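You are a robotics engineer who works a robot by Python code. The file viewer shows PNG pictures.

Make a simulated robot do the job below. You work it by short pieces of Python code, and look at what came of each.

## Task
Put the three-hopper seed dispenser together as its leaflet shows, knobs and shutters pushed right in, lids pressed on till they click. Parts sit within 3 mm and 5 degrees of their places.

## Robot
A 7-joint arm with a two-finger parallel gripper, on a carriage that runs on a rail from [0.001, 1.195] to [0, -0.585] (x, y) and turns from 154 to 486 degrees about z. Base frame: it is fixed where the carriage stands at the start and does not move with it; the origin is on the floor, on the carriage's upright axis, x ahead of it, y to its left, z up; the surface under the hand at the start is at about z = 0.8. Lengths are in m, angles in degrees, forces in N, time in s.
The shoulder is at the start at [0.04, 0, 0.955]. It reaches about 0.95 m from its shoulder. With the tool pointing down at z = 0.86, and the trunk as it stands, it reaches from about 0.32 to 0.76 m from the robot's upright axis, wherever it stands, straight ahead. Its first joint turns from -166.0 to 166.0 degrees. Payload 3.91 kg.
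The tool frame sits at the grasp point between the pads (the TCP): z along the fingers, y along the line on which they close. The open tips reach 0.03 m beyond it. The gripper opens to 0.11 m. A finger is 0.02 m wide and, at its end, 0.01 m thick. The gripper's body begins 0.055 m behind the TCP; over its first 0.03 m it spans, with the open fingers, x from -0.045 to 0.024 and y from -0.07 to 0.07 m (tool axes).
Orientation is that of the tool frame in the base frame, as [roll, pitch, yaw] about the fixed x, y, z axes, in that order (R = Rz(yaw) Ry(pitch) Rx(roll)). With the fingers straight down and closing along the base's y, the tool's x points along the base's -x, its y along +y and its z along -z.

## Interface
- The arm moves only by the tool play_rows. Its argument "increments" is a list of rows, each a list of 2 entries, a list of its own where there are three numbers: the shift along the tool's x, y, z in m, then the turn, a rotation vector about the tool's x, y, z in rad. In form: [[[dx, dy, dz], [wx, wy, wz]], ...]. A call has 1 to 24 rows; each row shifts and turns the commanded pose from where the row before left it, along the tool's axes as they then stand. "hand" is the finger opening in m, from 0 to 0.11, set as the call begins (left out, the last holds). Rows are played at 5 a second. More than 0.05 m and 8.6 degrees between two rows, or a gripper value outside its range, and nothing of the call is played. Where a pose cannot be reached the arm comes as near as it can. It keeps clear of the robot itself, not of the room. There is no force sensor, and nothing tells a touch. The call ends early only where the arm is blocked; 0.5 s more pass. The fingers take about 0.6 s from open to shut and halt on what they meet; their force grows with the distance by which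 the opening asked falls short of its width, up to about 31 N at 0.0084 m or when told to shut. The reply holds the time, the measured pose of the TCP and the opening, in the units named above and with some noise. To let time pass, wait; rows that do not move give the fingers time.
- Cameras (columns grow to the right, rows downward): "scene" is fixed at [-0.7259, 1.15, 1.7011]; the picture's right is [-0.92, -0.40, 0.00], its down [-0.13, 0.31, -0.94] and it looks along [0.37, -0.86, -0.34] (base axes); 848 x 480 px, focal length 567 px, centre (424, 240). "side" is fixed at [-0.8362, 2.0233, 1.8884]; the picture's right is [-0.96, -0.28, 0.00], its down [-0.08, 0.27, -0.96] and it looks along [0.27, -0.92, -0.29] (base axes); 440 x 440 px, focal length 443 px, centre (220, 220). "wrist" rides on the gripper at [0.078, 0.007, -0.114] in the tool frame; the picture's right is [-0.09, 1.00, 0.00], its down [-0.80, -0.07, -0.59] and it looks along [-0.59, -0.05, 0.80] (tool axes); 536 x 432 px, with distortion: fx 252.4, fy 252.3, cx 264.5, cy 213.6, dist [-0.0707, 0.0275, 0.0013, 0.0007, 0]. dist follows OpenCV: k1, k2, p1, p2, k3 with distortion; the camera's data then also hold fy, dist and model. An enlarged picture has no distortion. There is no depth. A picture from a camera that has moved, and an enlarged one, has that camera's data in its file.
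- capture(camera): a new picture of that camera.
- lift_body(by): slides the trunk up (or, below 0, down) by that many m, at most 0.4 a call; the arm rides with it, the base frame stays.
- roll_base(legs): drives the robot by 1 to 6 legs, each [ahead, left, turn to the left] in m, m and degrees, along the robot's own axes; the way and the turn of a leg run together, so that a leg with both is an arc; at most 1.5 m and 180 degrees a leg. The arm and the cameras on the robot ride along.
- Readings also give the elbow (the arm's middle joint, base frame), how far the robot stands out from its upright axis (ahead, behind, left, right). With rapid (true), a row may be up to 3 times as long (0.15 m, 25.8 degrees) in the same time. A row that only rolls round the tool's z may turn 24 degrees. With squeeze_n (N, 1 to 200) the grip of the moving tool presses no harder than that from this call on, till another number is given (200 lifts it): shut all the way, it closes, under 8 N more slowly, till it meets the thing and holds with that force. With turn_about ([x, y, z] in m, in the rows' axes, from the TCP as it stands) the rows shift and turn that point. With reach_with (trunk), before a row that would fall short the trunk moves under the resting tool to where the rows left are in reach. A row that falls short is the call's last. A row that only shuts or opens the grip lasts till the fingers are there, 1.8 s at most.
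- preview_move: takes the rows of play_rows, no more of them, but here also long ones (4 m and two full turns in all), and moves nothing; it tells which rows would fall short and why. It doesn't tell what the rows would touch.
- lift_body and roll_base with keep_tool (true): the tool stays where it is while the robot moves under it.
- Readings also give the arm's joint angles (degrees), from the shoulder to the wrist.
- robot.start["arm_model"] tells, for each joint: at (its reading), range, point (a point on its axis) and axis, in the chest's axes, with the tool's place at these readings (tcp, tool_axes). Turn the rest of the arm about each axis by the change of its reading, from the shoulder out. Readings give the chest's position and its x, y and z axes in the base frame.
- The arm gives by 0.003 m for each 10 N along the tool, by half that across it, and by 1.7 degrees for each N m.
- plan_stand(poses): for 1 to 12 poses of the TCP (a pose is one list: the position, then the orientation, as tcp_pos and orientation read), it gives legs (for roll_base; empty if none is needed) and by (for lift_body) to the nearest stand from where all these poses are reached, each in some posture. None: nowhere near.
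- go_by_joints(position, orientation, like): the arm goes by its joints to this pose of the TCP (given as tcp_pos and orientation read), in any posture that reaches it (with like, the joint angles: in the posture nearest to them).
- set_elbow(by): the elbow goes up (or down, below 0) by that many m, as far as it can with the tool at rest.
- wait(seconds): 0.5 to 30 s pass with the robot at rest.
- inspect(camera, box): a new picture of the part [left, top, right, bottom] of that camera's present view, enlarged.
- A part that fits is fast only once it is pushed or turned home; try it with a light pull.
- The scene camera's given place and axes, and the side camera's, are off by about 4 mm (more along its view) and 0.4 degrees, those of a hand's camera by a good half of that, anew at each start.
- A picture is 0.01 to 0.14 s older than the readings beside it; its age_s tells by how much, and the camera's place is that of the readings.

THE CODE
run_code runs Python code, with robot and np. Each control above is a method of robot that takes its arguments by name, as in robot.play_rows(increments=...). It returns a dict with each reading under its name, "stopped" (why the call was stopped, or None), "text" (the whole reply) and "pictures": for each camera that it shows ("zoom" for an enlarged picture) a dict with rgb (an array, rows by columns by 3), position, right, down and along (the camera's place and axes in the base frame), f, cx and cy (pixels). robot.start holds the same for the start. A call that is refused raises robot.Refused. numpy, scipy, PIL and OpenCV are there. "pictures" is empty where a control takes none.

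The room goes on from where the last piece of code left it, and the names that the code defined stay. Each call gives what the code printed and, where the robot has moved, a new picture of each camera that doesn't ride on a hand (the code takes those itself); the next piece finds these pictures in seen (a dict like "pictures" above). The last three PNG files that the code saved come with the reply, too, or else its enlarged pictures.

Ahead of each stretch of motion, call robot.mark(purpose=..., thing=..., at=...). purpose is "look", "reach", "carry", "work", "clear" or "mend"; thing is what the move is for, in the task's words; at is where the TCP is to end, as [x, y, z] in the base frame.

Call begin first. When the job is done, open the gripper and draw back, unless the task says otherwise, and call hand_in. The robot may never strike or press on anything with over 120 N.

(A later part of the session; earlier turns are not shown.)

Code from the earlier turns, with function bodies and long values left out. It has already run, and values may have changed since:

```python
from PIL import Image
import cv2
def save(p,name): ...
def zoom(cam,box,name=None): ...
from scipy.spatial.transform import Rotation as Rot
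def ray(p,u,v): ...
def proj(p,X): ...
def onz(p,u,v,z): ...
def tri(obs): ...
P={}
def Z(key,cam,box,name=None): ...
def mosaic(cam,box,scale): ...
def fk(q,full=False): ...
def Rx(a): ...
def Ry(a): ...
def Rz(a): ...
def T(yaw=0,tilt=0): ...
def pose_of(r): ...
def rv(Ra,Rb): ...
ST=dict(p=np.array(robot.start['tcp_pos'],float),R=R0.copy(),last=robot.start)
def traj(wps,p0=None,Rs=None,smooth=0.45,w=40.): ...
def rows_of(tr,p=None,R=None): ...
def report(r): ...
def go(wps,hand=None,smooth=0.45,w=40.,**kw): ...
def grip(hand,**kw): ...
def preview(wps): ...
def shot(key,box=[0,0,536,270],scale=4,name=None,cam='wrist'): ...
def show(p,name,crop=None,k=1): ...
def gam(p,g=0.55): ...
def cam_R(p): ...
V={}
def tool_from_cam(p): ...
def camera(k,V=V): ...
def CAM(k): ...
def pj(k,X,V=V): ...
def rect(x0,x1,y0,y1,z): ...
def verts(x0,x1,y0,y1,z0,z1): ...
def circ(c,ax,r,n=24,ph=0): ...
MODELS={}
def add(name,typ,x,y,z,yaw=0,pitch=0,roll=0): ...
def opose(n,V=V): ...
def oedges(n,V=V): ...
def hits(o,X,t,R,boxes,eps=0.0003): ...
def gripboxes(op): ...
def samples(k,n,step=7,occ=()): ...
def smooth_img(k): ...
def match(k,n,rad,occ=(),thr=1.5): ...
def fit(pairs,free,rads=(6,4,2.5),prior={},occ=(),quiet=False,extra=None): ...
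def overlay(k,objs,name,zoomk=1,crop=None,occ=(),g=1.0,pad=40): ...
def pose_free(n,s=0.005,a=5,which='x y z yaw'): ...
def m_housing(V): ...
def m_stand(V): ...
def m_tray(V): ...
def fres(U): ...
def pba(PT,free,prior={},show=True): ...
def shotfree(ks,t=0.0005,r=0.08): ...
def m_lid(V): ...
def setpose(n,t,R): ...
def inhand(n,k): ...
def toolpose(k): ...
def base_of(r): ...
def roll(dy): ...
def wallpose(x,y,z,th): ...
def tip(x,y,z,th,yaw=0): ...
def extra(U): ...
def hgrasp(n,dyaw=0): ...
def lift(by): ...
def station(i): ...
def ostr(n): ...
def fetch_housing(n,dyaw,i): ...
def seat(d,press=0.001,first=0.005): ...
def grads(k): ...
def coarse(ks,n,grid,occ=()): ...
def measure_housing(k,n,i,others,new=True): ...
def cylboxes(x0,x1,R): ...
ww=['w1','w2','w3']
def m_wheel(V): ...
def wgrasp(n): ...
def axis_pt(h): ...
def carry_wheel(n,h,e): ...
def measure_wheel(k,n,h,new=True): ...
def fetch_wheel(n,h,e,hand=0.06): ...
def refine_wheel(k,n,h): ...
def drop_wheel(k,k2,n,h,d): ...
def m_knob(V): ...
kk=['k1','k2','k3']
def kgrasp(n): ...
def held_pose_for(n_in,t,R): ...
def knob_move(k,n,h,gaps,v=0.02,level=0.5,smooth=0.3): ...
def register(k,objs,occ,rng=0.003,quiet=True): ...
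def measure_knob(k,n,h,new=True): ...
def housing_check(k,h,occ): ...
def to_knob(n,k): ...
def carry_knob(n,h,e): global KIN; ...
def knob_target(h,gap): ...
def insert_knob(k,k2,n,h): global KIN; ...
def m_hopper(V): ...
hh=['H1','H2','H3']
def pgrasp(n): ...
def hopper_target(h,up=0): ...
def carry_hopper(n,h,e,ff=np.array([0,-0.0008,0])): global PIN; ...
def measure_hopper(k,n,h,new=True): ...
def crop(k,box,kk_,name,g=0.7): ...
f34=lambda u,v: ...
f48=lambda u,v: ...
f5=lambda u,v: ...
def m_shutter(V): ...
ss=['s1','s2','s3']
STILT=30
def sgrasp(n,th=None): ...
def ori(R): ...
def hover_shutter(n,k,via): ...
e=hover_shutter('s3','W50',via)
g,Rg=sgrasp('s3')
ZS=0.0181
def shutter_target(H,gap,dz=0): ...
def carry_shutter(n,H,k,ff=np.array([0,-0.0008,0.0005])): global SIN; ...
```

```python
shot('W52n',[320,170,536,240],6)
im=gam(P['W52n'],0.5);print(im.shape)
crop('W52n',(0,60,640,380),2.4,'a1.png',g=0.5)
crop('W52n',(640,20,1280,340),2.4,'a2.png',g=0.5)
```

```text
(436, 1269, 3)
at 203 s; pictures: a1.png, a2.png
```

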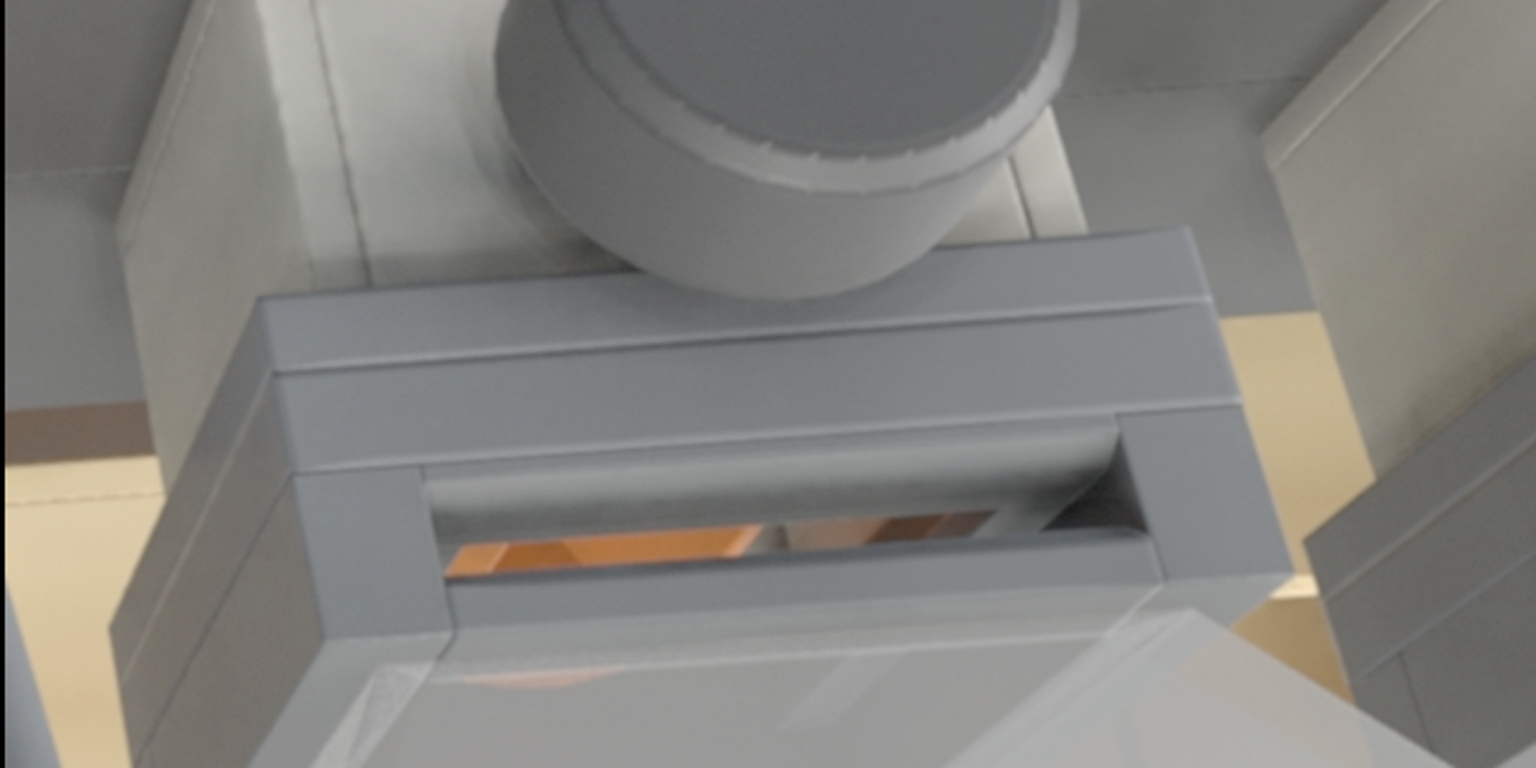

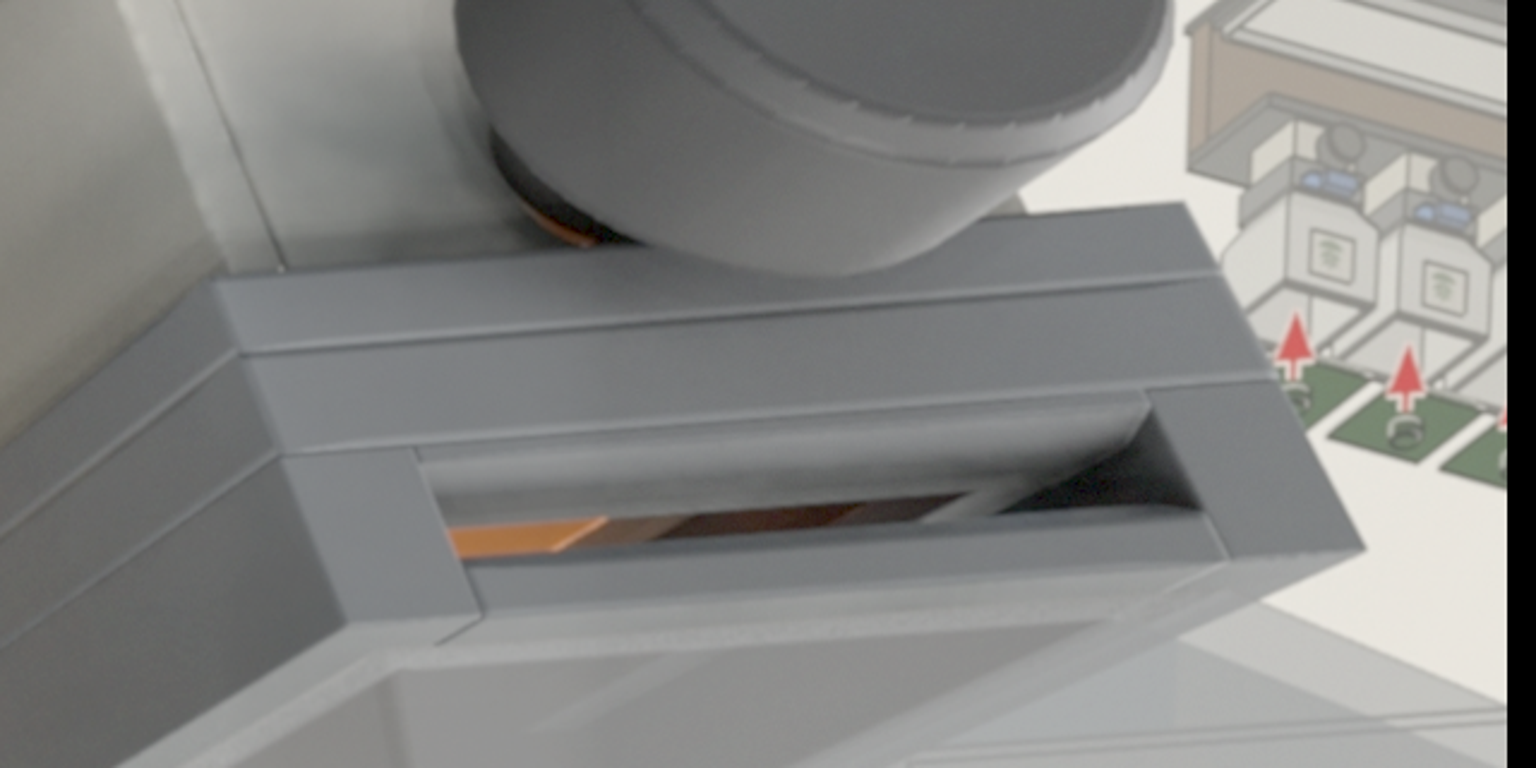

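```python
V.update({'hp.z0':-0.0018,'hp.z1':0.0042,'hp.s0':0.0122,'hp.s1':0.021,'hp.zc':0.0252,'hp.b':0.033,'hp.c':0.033})
def m_hopper2(V):
    a,ai,h,hr,zb,b,c,zc,sw,s0,s1,ab,z0,z1=[V['hp.'+k] for k in 'a ai h hr zb b c zc sw s0 s1 ab z0 z1'.split()]
    E=rect(-a,a,-a,a,h)+rect(-ai,ai,-ai,ai,h)+rect(-a,a,-a,a,hr)+rect(-ai,ai,-ai,ai,hr)+rect(-ab,ab,-ab,ab,zb)+verts(-ab,ab,-ab,ab,zb,hr)
    E+=rect(-b,b,-c,c,z0)+verts(-b,b,-c,c,z0,zc)+rect(-b,b,-c,c,zc)
    q=[(-b,-sw,s0),(-b,sw,s0),(-b,sw,s1),(-b,-sw,s1)];E+=[(q[i],q[(i+1)%4]) for i in range(1,4)]
    B=[(ai,a,-a,a,zb,h),(-a,-ai,-a,a,zb,h),(-a,a,ai,a,zb,h),(-a,a,-a,-ai,zb,h),(-b,b,-c,c,z0,zc),(-ab,ab,-ab,ab,zb,zb+0.02),(-0.034,0.034,-0.034,0.034,0.04,zb+0.001),(-0.027,0.027,-0.027,0.027,zc-0.001,0.041)]
    return E,B
MODELS['hopper']=m_hopper2
FIX=['stand','hA','hB','hC']+kk+hh;OCC=FIX+['tray']+ww
def place_inhand(n,k,IN):
    tt,Rt=toolpose(k);setpose(n,tt+Rt@IN[0],Rt@IN[1])
for a in shotfree(['W52']):V[a]=0.
place_inhand('s3','W52',SIN)
e=register('W52',FIX+['tray'],OCC+['s3'])
place_inhand('s3','W52',SIN)
for k2 in ('W52n','W52z'):
    for a in shotfree(['W52']): V[a.replace('W52',k2)]=V[a]
P['S49']['open']=0.0926;P['S49']['tcp']=np.array([0.645,-0.345,1.145]);P['S49']['Rt']=T(0)
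free={k:0.0007 for k in ['hp.z0','hp.s1','hp.zc','hp.b','hp.c','hp.sw']}
for n in hh: free.update(pose_free(n,0.0005,0.3,'x y z yaw'))
fit([('W52',n) for n in hh]+[('W52n','H3'),('W52n','H1')]+[('S49',n) for n in hh]+[('W46','H3'),('W46','H2'),('W47','H1'),('W47','H3')],free,rads=(4,3,2.5),occ=OCC+['s3'])
overlay('W52n',hh+kk+['hB','hC'],'a1.png',zoomk=None,occ=OCC,g=0.5)
overlay('S49',hh+kk+['hA','hB','hC'],'a2.png',zoomk=None,occ=OCC,g=0.6)
overlay('W52z',hh+kk+['s3','stand'],'a3.png',zoomk=None,occ=OCC+['s3'],g=0.6)
```

```text
W52.tx=-0.0004(0.0001)  W52.rx=-0.22(0.02)  W52.ty=-0.0009(0.0001)  W52.ry=-0.04(0.02)  W52.tz=-0.0024(0.0001)  W52.rz=-0.17(0.01)
W52/stand n=354 med=0.68  W52/hA n=8 med=1.85  W52/hB n=56 med=0.76  W52/hC n=74 med=0.72  W52/k1 n=116 med=1.02  W52/k2 n=106 med=0.71  W52/k3 n=25 med=1.24  W52/H1 n=144 med=1.13  W52/H2 n=44 med=0.45  W52/H3 n=141 med=1.13  W52/tray n=408 med=0.47
tool [-0.0002  0.0011 -0.0003] [ 0.   -0.36 -0.01]
hp.z0=-0.0020(0.0001)  hp.s1=0.0216(0.0000)  hp.zc=0.0248(0.0000)  hp.b=0.0329(0.0000)  hp.c=0.0329(0.0000)  hp.sw=0.0241(0.0001)  H1.x=0.6851(0.0000)  H1.y=-0.3457(0.0000)  H1.z=0.9695(0.0000)  H1.yaw=0.55(0.03)  H2.x=0.6862(0.0001)  H2.y=-0.5542(0.0001)  H2.z=0.9696(0.0001)  H2.yaw=0.22(0.06)  H3.x=0.6861(0.0000)  H3.y=-0.4506(0.0000)  H3.z=0.9695(0.0000)  H3.yaw=-0.16(0.02)
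W52/H1 n=185 med=0.44  W52/H2 n=47 med=0.70  W52/H3 n=143 med=0.45  W52n/H3 n=215 med=0.66  W52n/H1 n=282 med=0.70  S49/H1 n=259 med=0.76  S49/H2 n=197 med=0.83  S49/H3 n=196 med=0.75  W46/H3 n=676 med=0.37  W46/H2 n=341 med=0.36  W47/H1 n=543 med=0.46  W47/H3 n=559 med=0.40
at 203 s; pictures: a1.png, a2.png, a3.png
```

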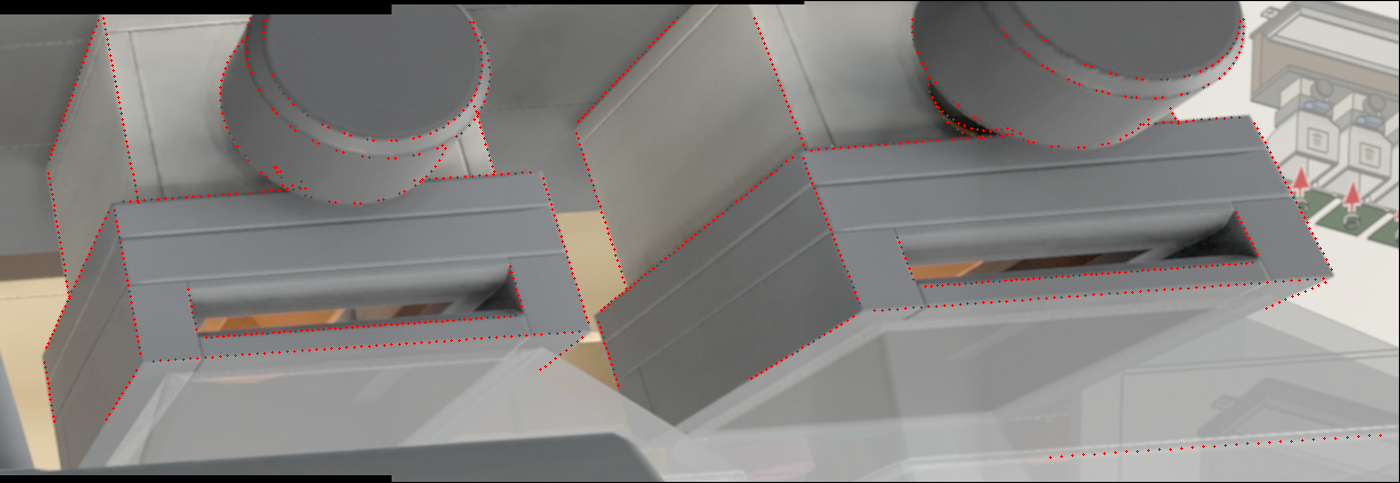

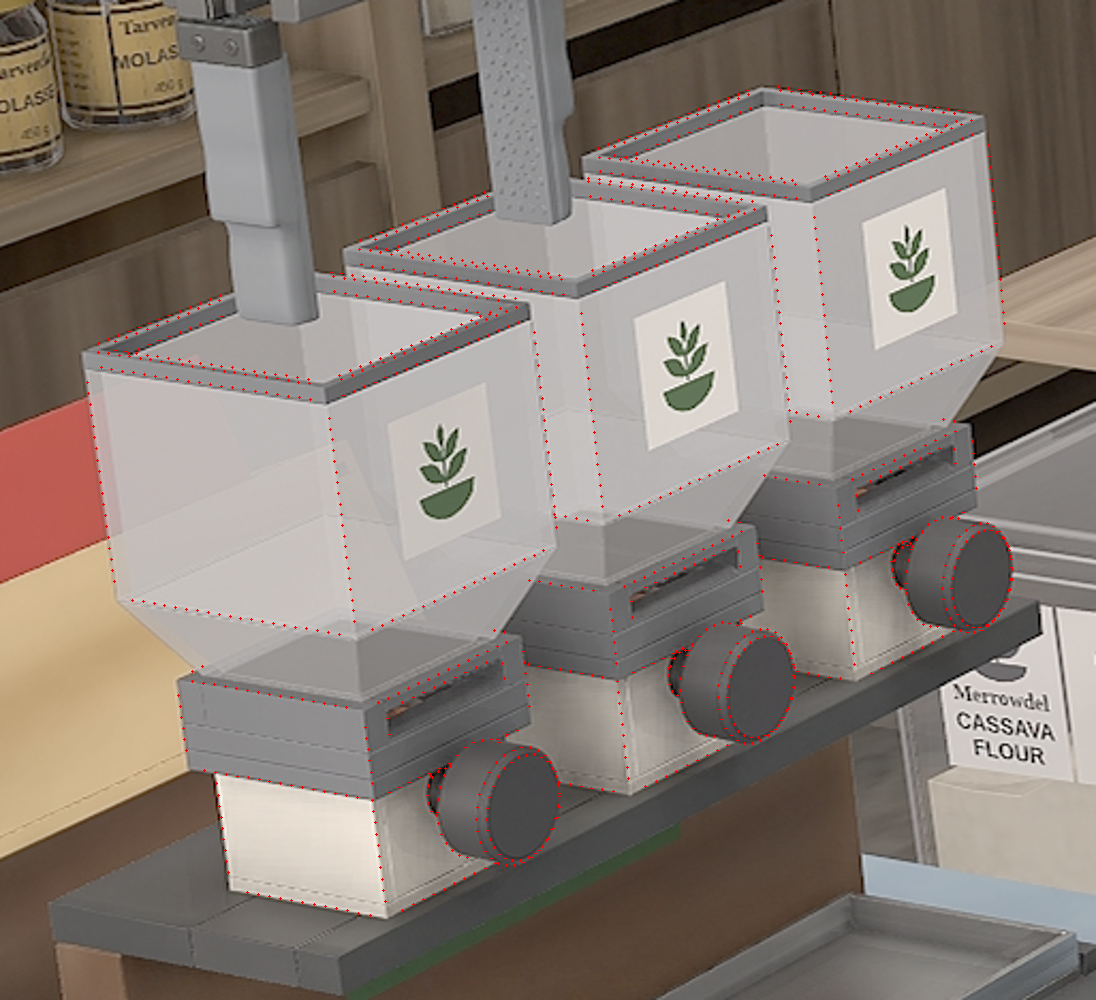

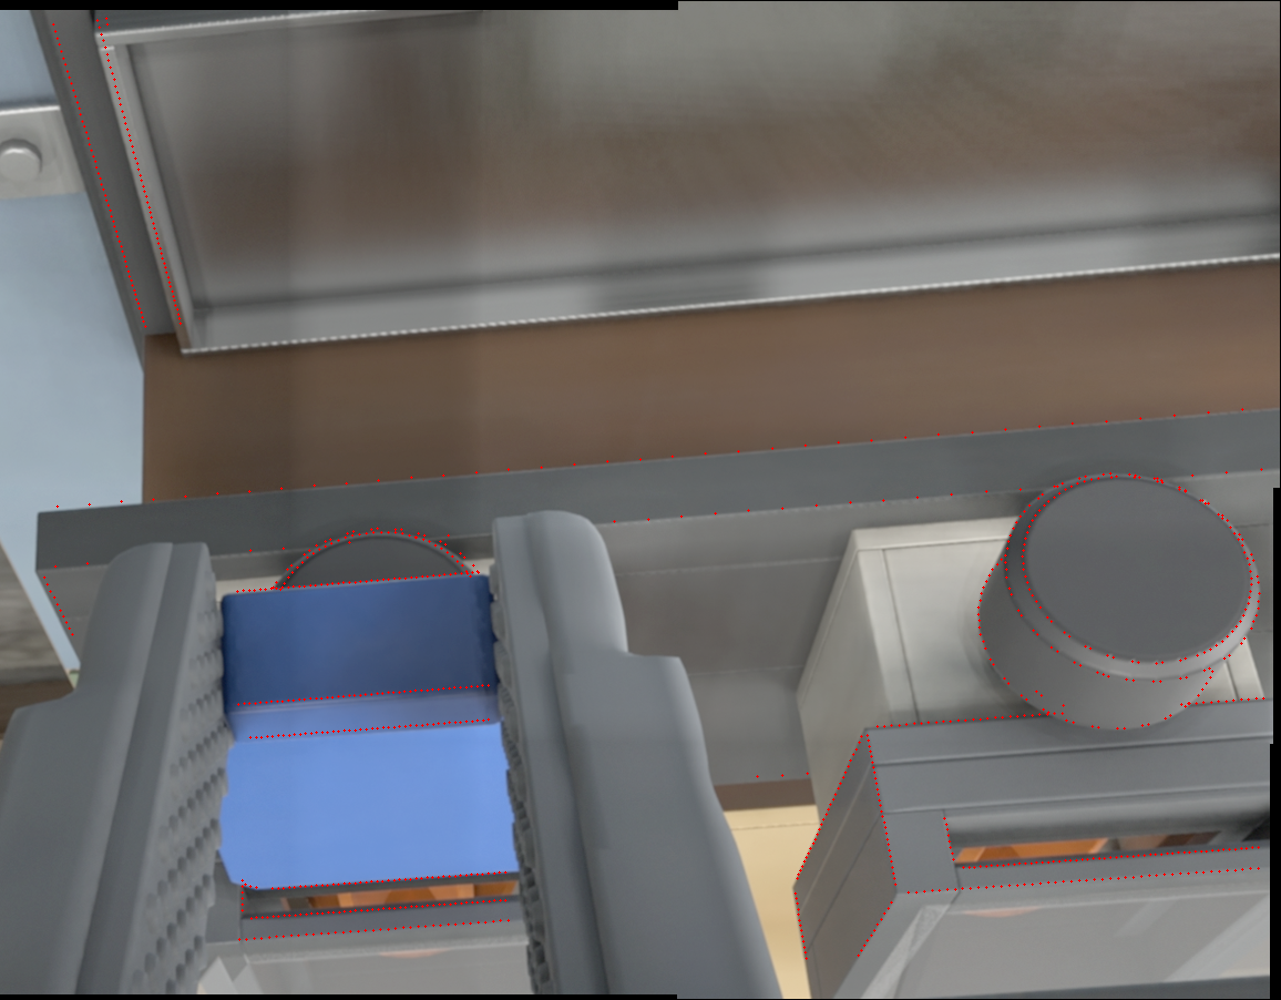

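```python
c=CAM('W52n')
def onplane(c,u,v,H,axis,val):
    t,R=opose(H);o,d=ray(c,u,v);o=R.T@(o-t);d=R.T@d
    return o+d*(val-o[axis])/d[axis]
for uv in [(1118,415),(1122,440),(1110,468),(1075,498),(1040,530)]:
    print('H3 side',onplane(c,uv[0]/2.4,uv[1]/2.4+60,'H3',1,0.0241).round(4))
for uv in [(1145,392),(1152,412),(1132,440),(1066,477),(1000,513)]:
    print('H1 side',onplane(c,uv[0]/2.4+640,uv[1]/2.4+20,'H1',1,0.0241).round(4))
for uv in [(770,441),(770,336),(770,557),(770,612)]:
    print('H3 front',onplane(c,uv[0]/2.4,uv[1]/2.4+60,'H3',0,-0.0329).round(4))
for z in (0.015,0.016,0.017): print('floor end',onplane(c,770/2.4,524/2.4+60,'H3',2,z).round(4))
crop('W52n',(400,190,520,310),9,'a1.png',g=0.4)
crop('W52n',(1020,150,1170,270),9,'a2.png',g=0.4)
fit([('W52','s3'),('W52z','s3'),('S52','s3')],pose_free('s3',0.001,0.5,'x y z yaw pitch roll'),rads=(4,3,2.5),occ=OCC+['s3'])
print(inhand('s3','W52'),SIN)
overlay('S52',['s3','H2','k3'],'a3.png',zoomk=None,occ=OCC+['s3'],g=0.55)
t,R=opose('s3');th,Rh=opose('H2');print('tip',Rh.T@(t+R@[V['sh.L'],0,0.0016]-th))
```

```text
H3 side [-0.0333  0.0241  0.0123]
H3 side [-0.0328  0.0241  0.0141]
H3 side [-0.0303  0.0241  0.0151]
H3 side [-0.0246  0.0241  0.0149]
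H3 side [-0.0186  0.0241  0.0149]
H1 side [-0.0328  0.0241  0.0119]
H1 side [-0.0326  0.0241  0.0134]
H1 side [-0.0304  0.0241  0.0144]
H1 side [-0.0249  0.0241  0.0146]
H1 side [-0.0191  0.0241  0.0148]
H3 front [-0.0329  0.0002  0.0123]
H3 front [-0.0329  0.0021  0.0042]
H3 front [-0.0329 -0.0017  0.021 ]
H3 front [-0.0329 -0.0026  0.025 ]
floor end [-0.0238  0.0027  0.015 ]
floor end [-0.0264  0.0016  0.016 ]
floor end [-0.029   0.0005  0.017 ]
s3.x=0.5746(0.0004)  s3.y=-0.5518(0.0003)  s3.z=0.9870(0.0002)  s3.yaw=0.25(0.37)  s3.pitch=-0.04(0.06)  s3.roll=-0.03(0.23)
W52/s3 n=79 med=0.48  W52z/s3 n=110 med=0.48  S52/s3 n=35 med=0.63
(array([-0.0004,  0.0026,  0.0333]), array([[-0.8632,  0.0019, -0.5048],
       [ 0.0019,  1.    ,  0.0005],
       [ 0.5048, -0.0005, -0.8632]])) (array([-0.0009, -0.    ,  0.0344]), array([[-0.866,  0.   , -0.5  ],
       [ 0.   ,  1.   ,  0.   ],
       [ 0.5  ,  0.   , -0.866]]))
tip [-0.0421  0.0028  0.0192]
at 203 s; pictures: a1.png, a2.png, a3.png
```

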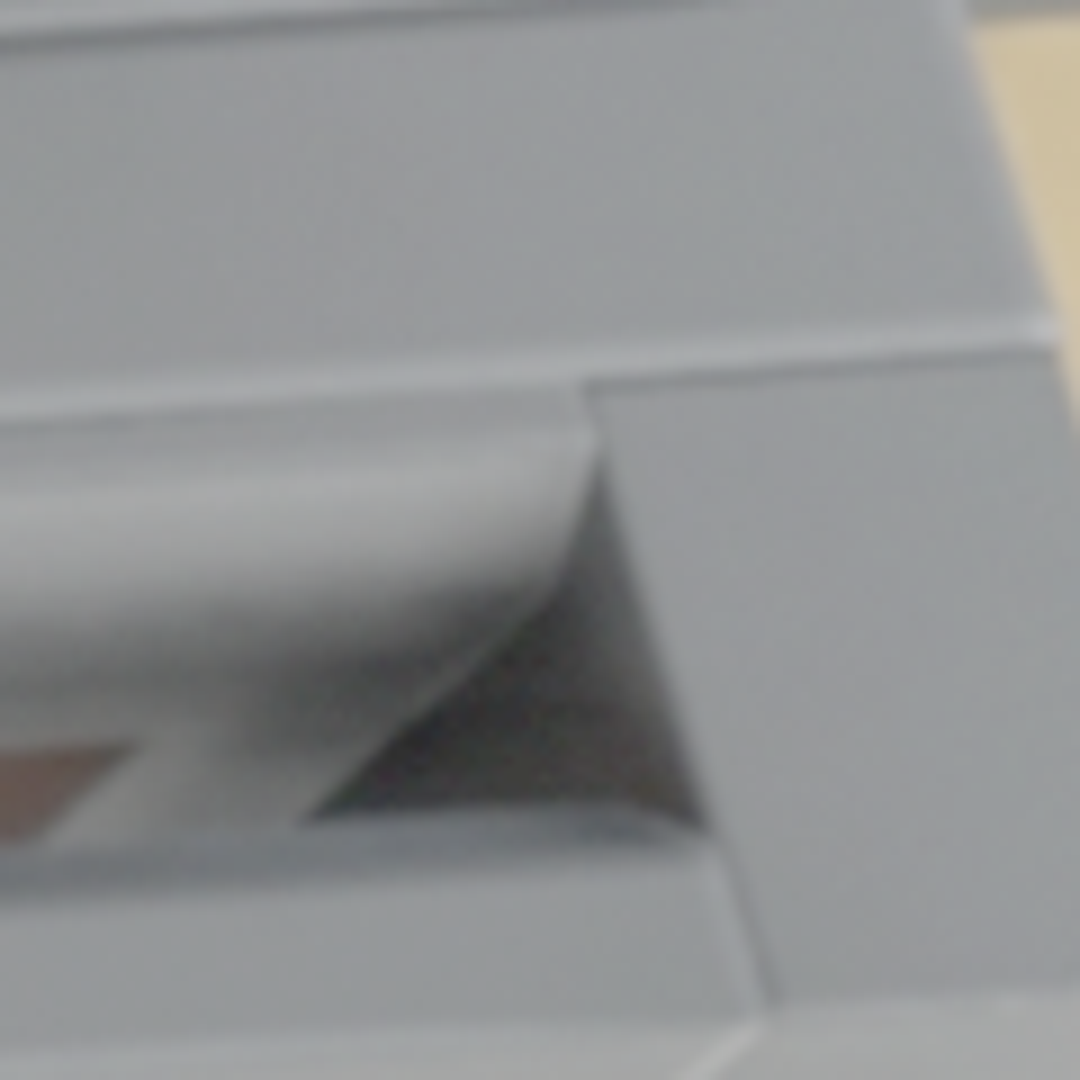

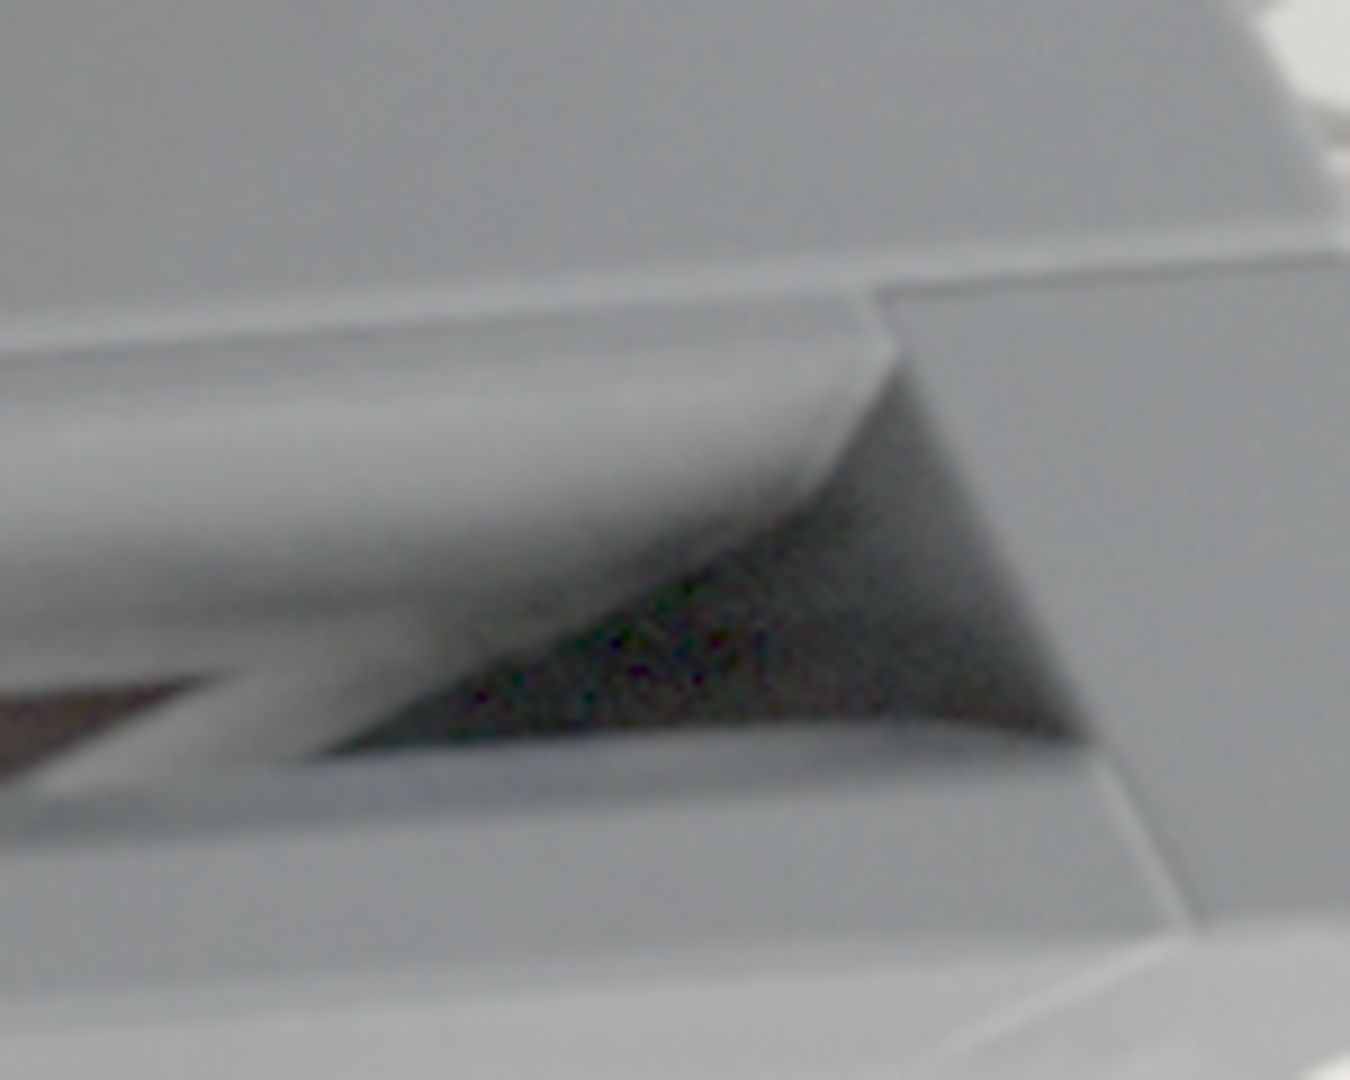

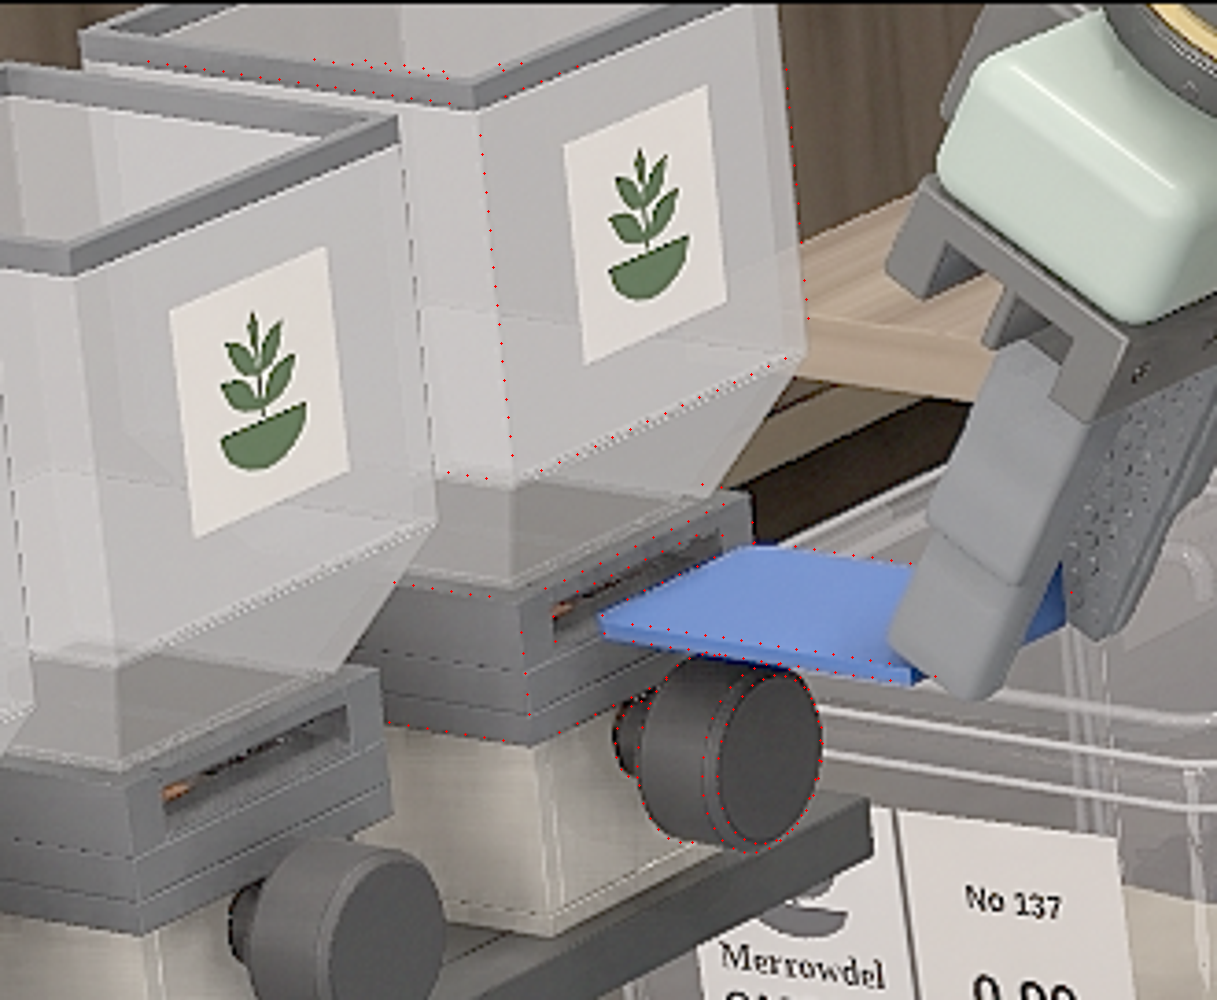

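```python
V['hp.s1']=0.021;V['hp.zc']=0.025;V['hp.z0']=-0.0019;V['hp.b']=V['hp.c']=0.033
ZS=0.0175
def measure_shutter(k,n,H,new=True,box=[215,205,295,265]):
    s='S'+k[1:];z=k+'z'
    if new:
        shot(k,[0,20,536,260],4);shot(z,[190,90,400,240],6);shot(s,box,6,cam='scene')
    done=[q for q in ss if V[q+'.z']>0.9 and q!=n];occ=OCC+done+[n]
    for a in shotfree([k]):V[a]=0.
    place_inhand(n,k,SIN)
    register(k,FIX+done,occ)
    for a in shotfree([k]): V[a.replace(k,z)]=V[a]
    tt,Rt=toolpose(k);P[s]['tcp'],P[s]['Rt']=tt,Rt
    place_inhand(n,k,SIN)
    f={s+'.rx':0.03,s+'.ry':0.03}
    fit([(s,q) for q in ['hA','hB','hC']+hh+kk+done],f,prior={a:0. for a in f},rads=(3,2.5),occ=occ)
    def ex(U):
        t=np.array([U[n+'.'+a] for a in 'xyz']);R=Rot.from_euler('xyz',[U[n+'.roll'],U[n+'.pitch'],U[n+'.yaw']],degrees=True).as_matrix()
        yv=Rt.T@R[:,1]
        return [((Rt.T@(t-tt))[1]+0.0002)/0.0001,yv[0]/0.002,yv[2]/0.002]
    fit([(z,n),(s,n)],pose_free(n,0.0007,0.5,'x y z yaw pitch roll'),rads=(4,3,2.5),occ=occ,extra=ex)
    t,R=opose(n);th,Rh=opose(H);Rh=Rz(V[H+'.yaw'])
    print('inhand',inhand(n,k)[0].round(4),ostr(n));print('tip',(Rh.T@(t+R@[V['sh.L'],0,0.0016]-th)).round(4),'rear',(Rh.T@(t+R@[0,0,0.0016]-th)).round(4))
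    overlay(s,[n,H]+kk,'b.png',zoomk=None,occ=occ,g=0.55);overlay(z,[n]+hh,'a.png',zoomk=None,occ=occ,g=0.6)
measure_shutter('W52','s3','H2',new=False)
```

```text
W52.tx=-0.0007(0.0001)  W52.rx=-0.05(0.03)  W52.ty=-0.0007(0.0001)  W52.ry=0.12(0.03)  W52.tz=-0.0012(0.0001)  W52.rz=-0.03(0.01)
W52/stand n=368 med=0.47  W52/hA n=6 med=0.42  W52/hB n=57 med=0.24  W52/hC n=74 med=0.73  W52/k1 n=119 med=1.12  W52/k2 n=102 med=0.68  W52/k3 n=26 med=0.45  W52/H1 n=178 med=0.96  W52/H2 n=42 med=2.37  W52/H3 n=143 med=1.35
tool [ 0.0009  0.0011 -0.0011] [ 0.2  -0.21  0.08]
S52.rx=0.0126(0.0016)  S52.ry=0.0020(0.0016)
S52/hA n=21 med=0.66  S52/hB n=22 med=0.46  S52/hC n=23 med=0.44  S52/H1 n=194 med=0.39  S52/H2 n=93 med=0.52  S52/H3 n=215 med=0.43  S52/k1 n=84 med=0.57  S52/k2 n=83 med=0.36  S52/k3 n=86 med=0.63
s3.x=0.5760(0.0003)  s3.y=-0.5545(0.0001)  s3.z=0.9860(0.0002)  s3.yaw=0.24(0.11)  s3.pitch=0.08(0.06)  s3.roll=0.18(0.10)
W52z/s3 n=123 med=0.62  S52/s3 n=32 med=0.38
inhand [-0.0006 -0.0002  0.0336] s3: 0.5760 -0.5545 0.9860  r0.18 p0.08 y0.24
tip [-0.0408  0.0002  0.0179] rear [-0.1102  0.0001  0.018 ]
at 203 s; pictures: b.png, a.png
```

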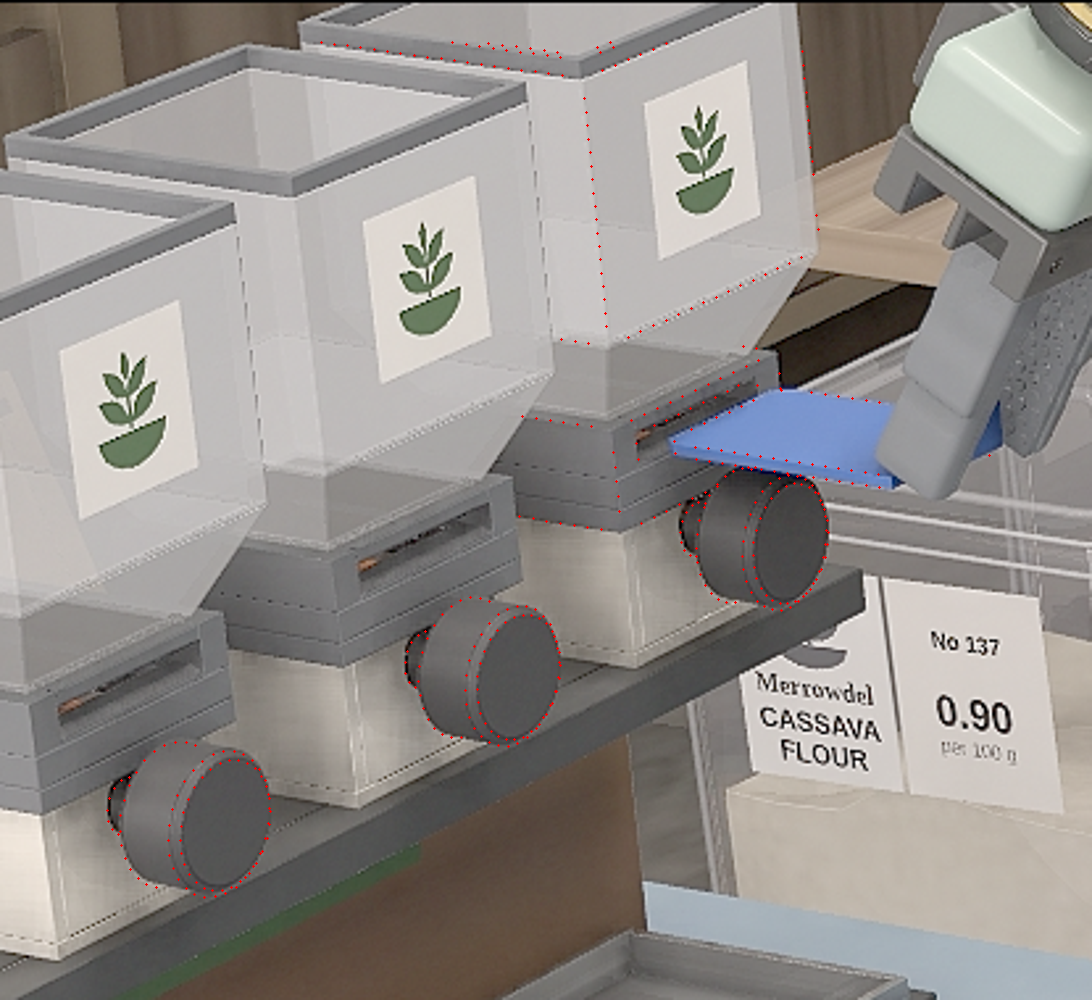

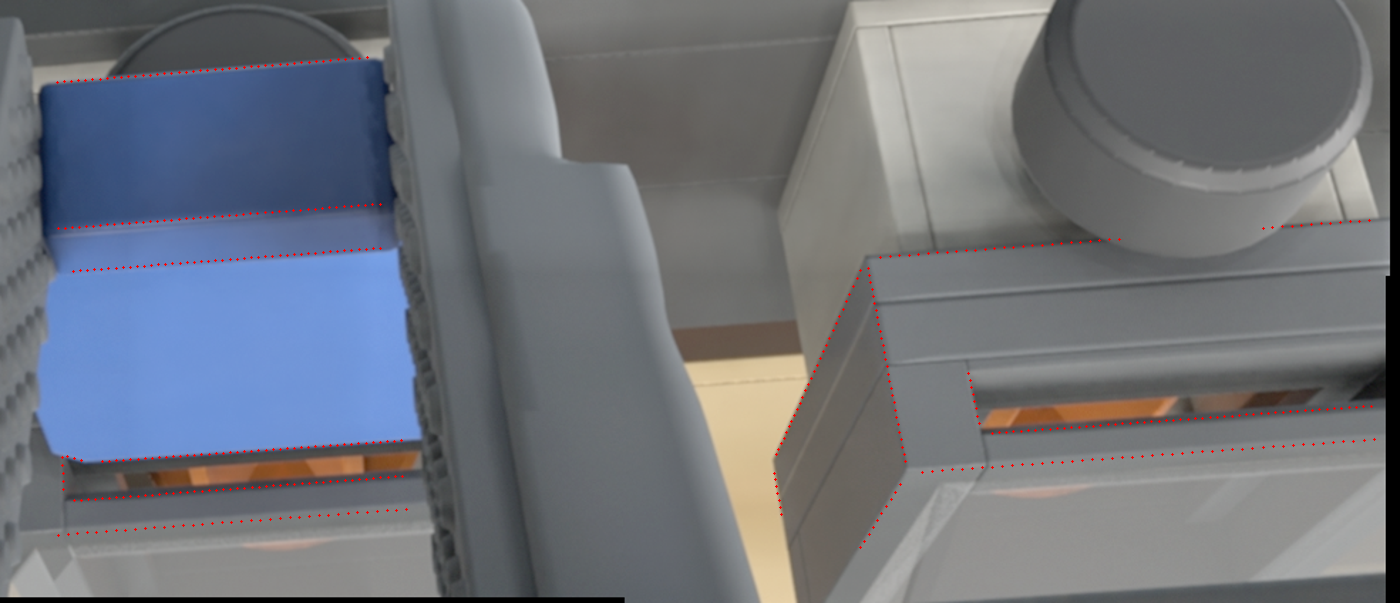

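```python
SIN=inhand('s3','W52')
robot.mark(purpose='work',thing='shutter',at=(ST['p']+[0.0655,0,0]).tolist())
go([(ST['p']+[0.006,0,-0.0003],None,0.02),(ST['p']+[0.03,0,-0.0003],None,0.02)],smooth=0.3)
measure_shutter('W53','s3','H2')
```

```text
t=205.7 tcp [ 0.5875 -0.5531  1.0143] err mm [-0.1  2.5 -1.2] rot err [0.26 0.   0.09] open 0.027 q [19.8, 27.5, 26.9, 117.0, -60.1, 14.5, 57.0] chest [-0.0006, -0.5776, 1.1241]  
W53.tx=0.0003(0.0001)  W53.rx=-0.07(0.03)  W53.ty=-0.0008(0.0001)  W53.ry=0.09(0.03)  W53.tz=-0.0007(0.0001)  W53.rz=-0.00(0.01)
W53/stand n=333 med=0.34  W53/hA n=20 med=0.85  W53/hB n=68 med=0.37  W53/hC n=85 med=0.83  W53/k1 n=94 med=1.11  W53/k2 n=120 med=0.55  W53/k3 n=58 med=0.83  W53/H1 n=182 med=0.71  W53/H2 n=43 med=2.01  W53/H3 n=177 med=1.27
tool [ 0.0001  0.0016 -0.001 ] [ 0.18 -0.11  0.12]
S53.rx=0.0131(0.0016)  S53.ry=0.0018(0.0017)
S53/hA n=21 med=0.65  S53/hB n=22 med=0.51  S53/hC n=23 med=0.47  S53/H1 n=194 med=0.36  S53/H2 n=84 med=0.40  S53/H3 n=216 med=0.43  S53/k1 n=84 med=0.58  S53/k2 n=84 med=0.37  S53/k3 n=86 med=0.62
s3.x=0.6046(0.0004)  s3.y=-0.5539(0.0001)  s3.z=0.9859(0.0002)  s3.yaw=0.28(0.11)  s3.pitch=0.46(0.28)  s3.roll=0.17(0.10)
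W53z/s3 n=89 med=0.54  S53/s3 n=19 med=0.57
inhand [-0.0003 -0.0002  0.0332] s3: 0.6046 -0.5539 0.9859  r0.17 p0.46 y0.28
tip [-0.0122  0.0006  0.0173] rear [-0.0815  0.0005  0.0179]
at 206 s; pictures: scene, side, b.png, a.png
```

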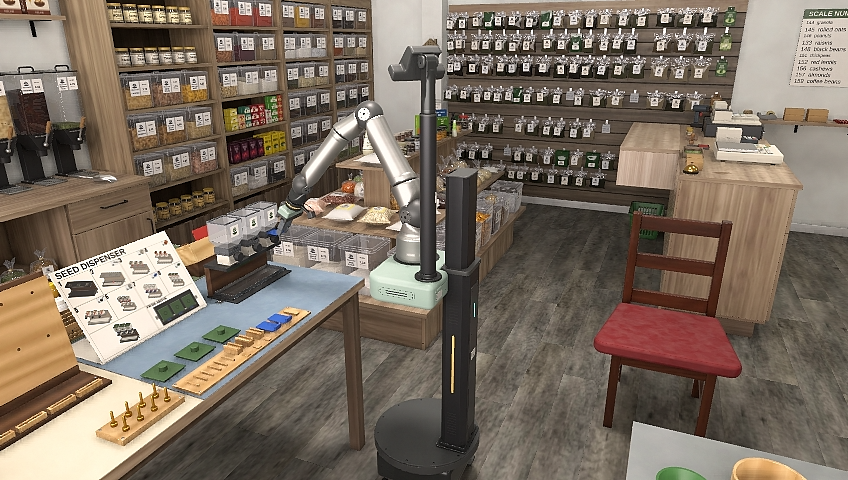

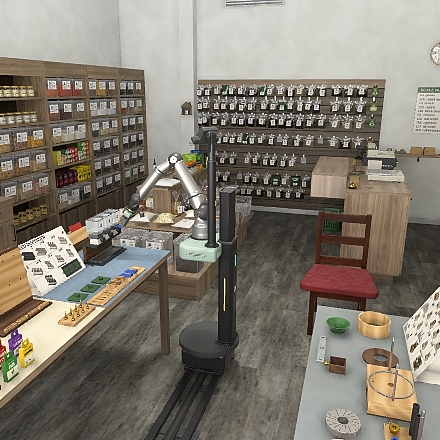

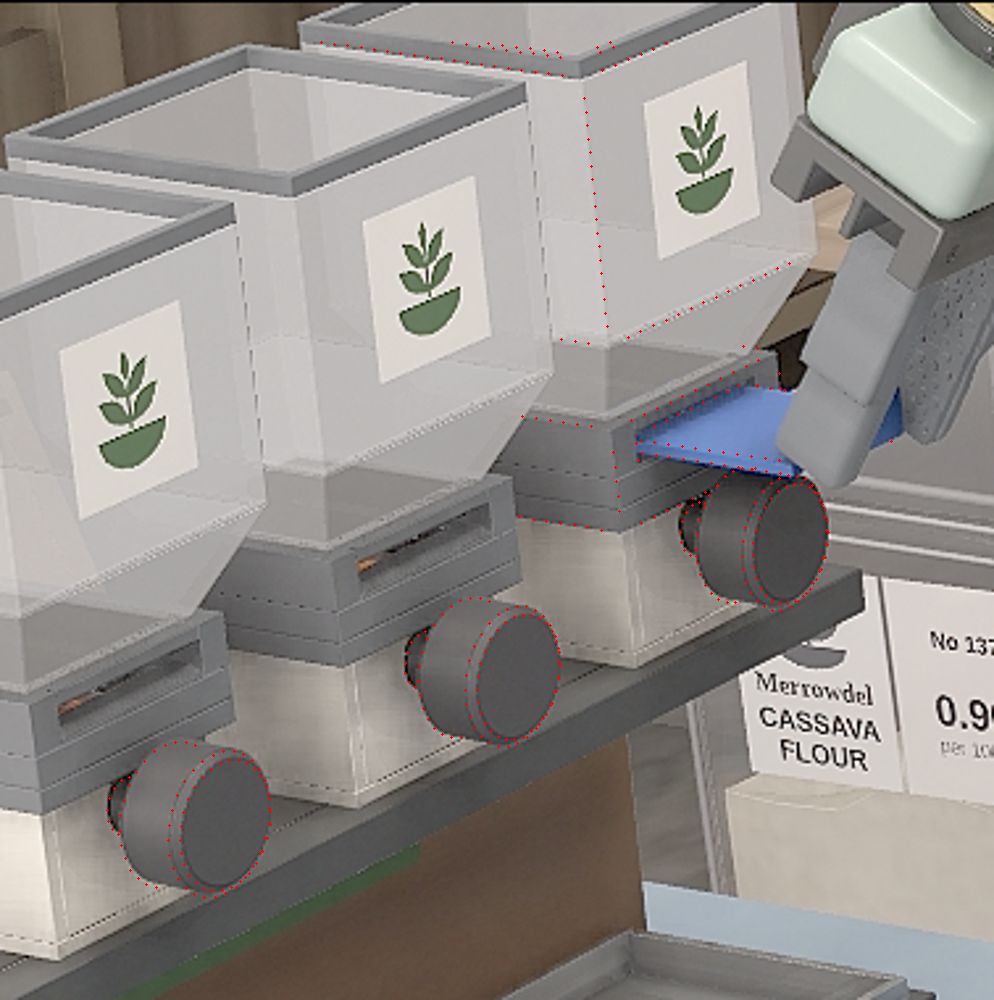

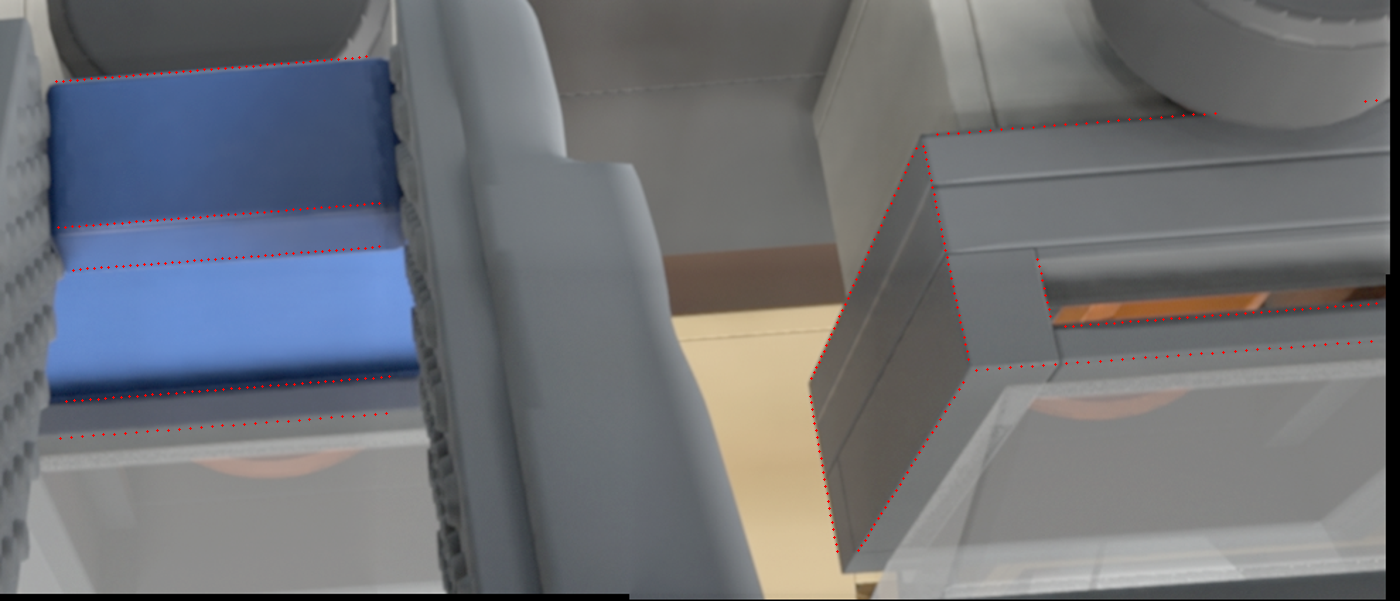

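```python
def moved(k0,k1,X,half=22):
    """shift in px of the patch round X from picture k0 to k1"""
    out=[]
    for x in np.atleast_2d(X):
        ps=[]
        for k in (k0,k1):
            p=P[k];d=x-p['position'];u=p['cx']+p['f']*(d@p['right'])/(d@p['along']);v=p['cy']+p['f']*(d@p['down'])/(d@p['along'])
            ps.append(cv2.getRectSubPix(cv2.GaussianBlur(p['rgb'].astype(np.float32).mean(2),(0,0),0.8),(2*half,2*half),(float(u),float(v))))
        Wm=np.eye(2,3,dtype=np.float32)
        try: cc,Wm=cv2.findTransformECC(ps[0],ps[1],Wm,cv2.MOTION_TRANSLATION,(3,100,1e-5),None,1)
        except cv2.error: cc=0
        out.append((round(float(Wm[0,2])/1.6,2),round(float(Wm[1,2])/1.6,2),round(cc,3)))
    return out
def hop_moved(k0,k1,H):
    t,R=opose(H);print(H,'moved mm (right,down): rim corner, collar corner, housing foot',moved(k0,k1,[t+[-0.042,0.042,0.121],t+[-0.033,0.036,-0.003],t+[-0.028,0.028,-0.038]],14))
go([(ST['p']+[0.031,-0.0003,0],None,0.025),(ST['p']+[0.0365,-0.0003,0],None,0.01)],smooth=0.3)
measure_shutter('W54','s3','H2')
for H in hh:hop_moved('S53','S54',H)
```

```text
t=208.0 tcp [ 0.625  -0.5542  1.0136] err mm [ 0.9  1.7 -1.9] rot err [ 0.09  0.   -0.01] open 0.027 q [21.3, 32.3, 29.8, 109.8, -56.8, 18.6, 51.5] chest [-0.0006, -0.5777, 1.1241]  
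W54.tx=-0.0002(0.0001)  W54.rx=0.10(0.03)  W54.ty=-0.0012(0.0001)  W54.ry=0.20(0.02)  W54.tz=-0.0012(0.0001)  W54.rz=-0.02(0.01)
W54/stand n=269 med=0.38  W54/hA n=43 med=0.86  W54/hB n=79 med=0.45  W54/hC n=79 med=0.78  W54/k1 n=24 med=1.01  W54/k2 n=130 med=0.60  W54/k3 n=42 med=1.73  W54/H1 n=121 med=1.24  W54/H2 n=45 med=1.25  W54/H3 n=315 med=0.54
tool [-0.0004  0.0016 -0.0002] [0.15 0.15 0.09]
S54.rx=0.0120(0.0017)  S54.ry=0.0028(0.0018)
S54/hA n=22 med=1.60  S54/hB n=22 med=0.45  S54/hC n=23 med=0.44  S54/H1 n=194 med=0.42  S54/H2 n=52 med=0.87  S54/H3 n=214 med=0.46  S54/k1 n=83 med=0.61  S54/k2 n=82 med=0.38  S54/k3 n=80 med=1.07
s3.x=0.6403(0.0005)  s3.y=-0.5544(0.0001)  s3.z=0.9868(0.0003)  s3.yaw=0.25(0.11)  s3.pitch=0.13(0.39)  s3.roll=0.14(0.11)
W54z/s3 n=90 med=0.60  S54/s3 n=3 med=1.21
inhand [-0.0003 -0.0002  0.0329] s3: 0.6403 -0.5544 0.9868  r0.14 p0.13 y0.25
tip [0.0235 0.     0.0187] rear [-0.0459 -0.      0.0188]
H1 moved mm (right,down): rim corner, collar corner, housing foot [(0.0, -0.01, 0.999), (-0.01, -0.0, 0.992), (-0.01, -0.01, 0.999)]
H2 moved mm (right,down): rim corner, collar corner, housing foot [(-5.77, -0.12, 0.978), (-0.89, -0.95, 0.78), (-0.1, -0.76, 0.944)]
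H3 moved mm (right,down): rim corner, collar corner, housing foot [(-1.91, 0.91, 0.986), (0.17, -0.15, 0.947), (0.05, -0.03, 0.998)]
at 208 s; pictures: scene, side, b.png, a.png
```

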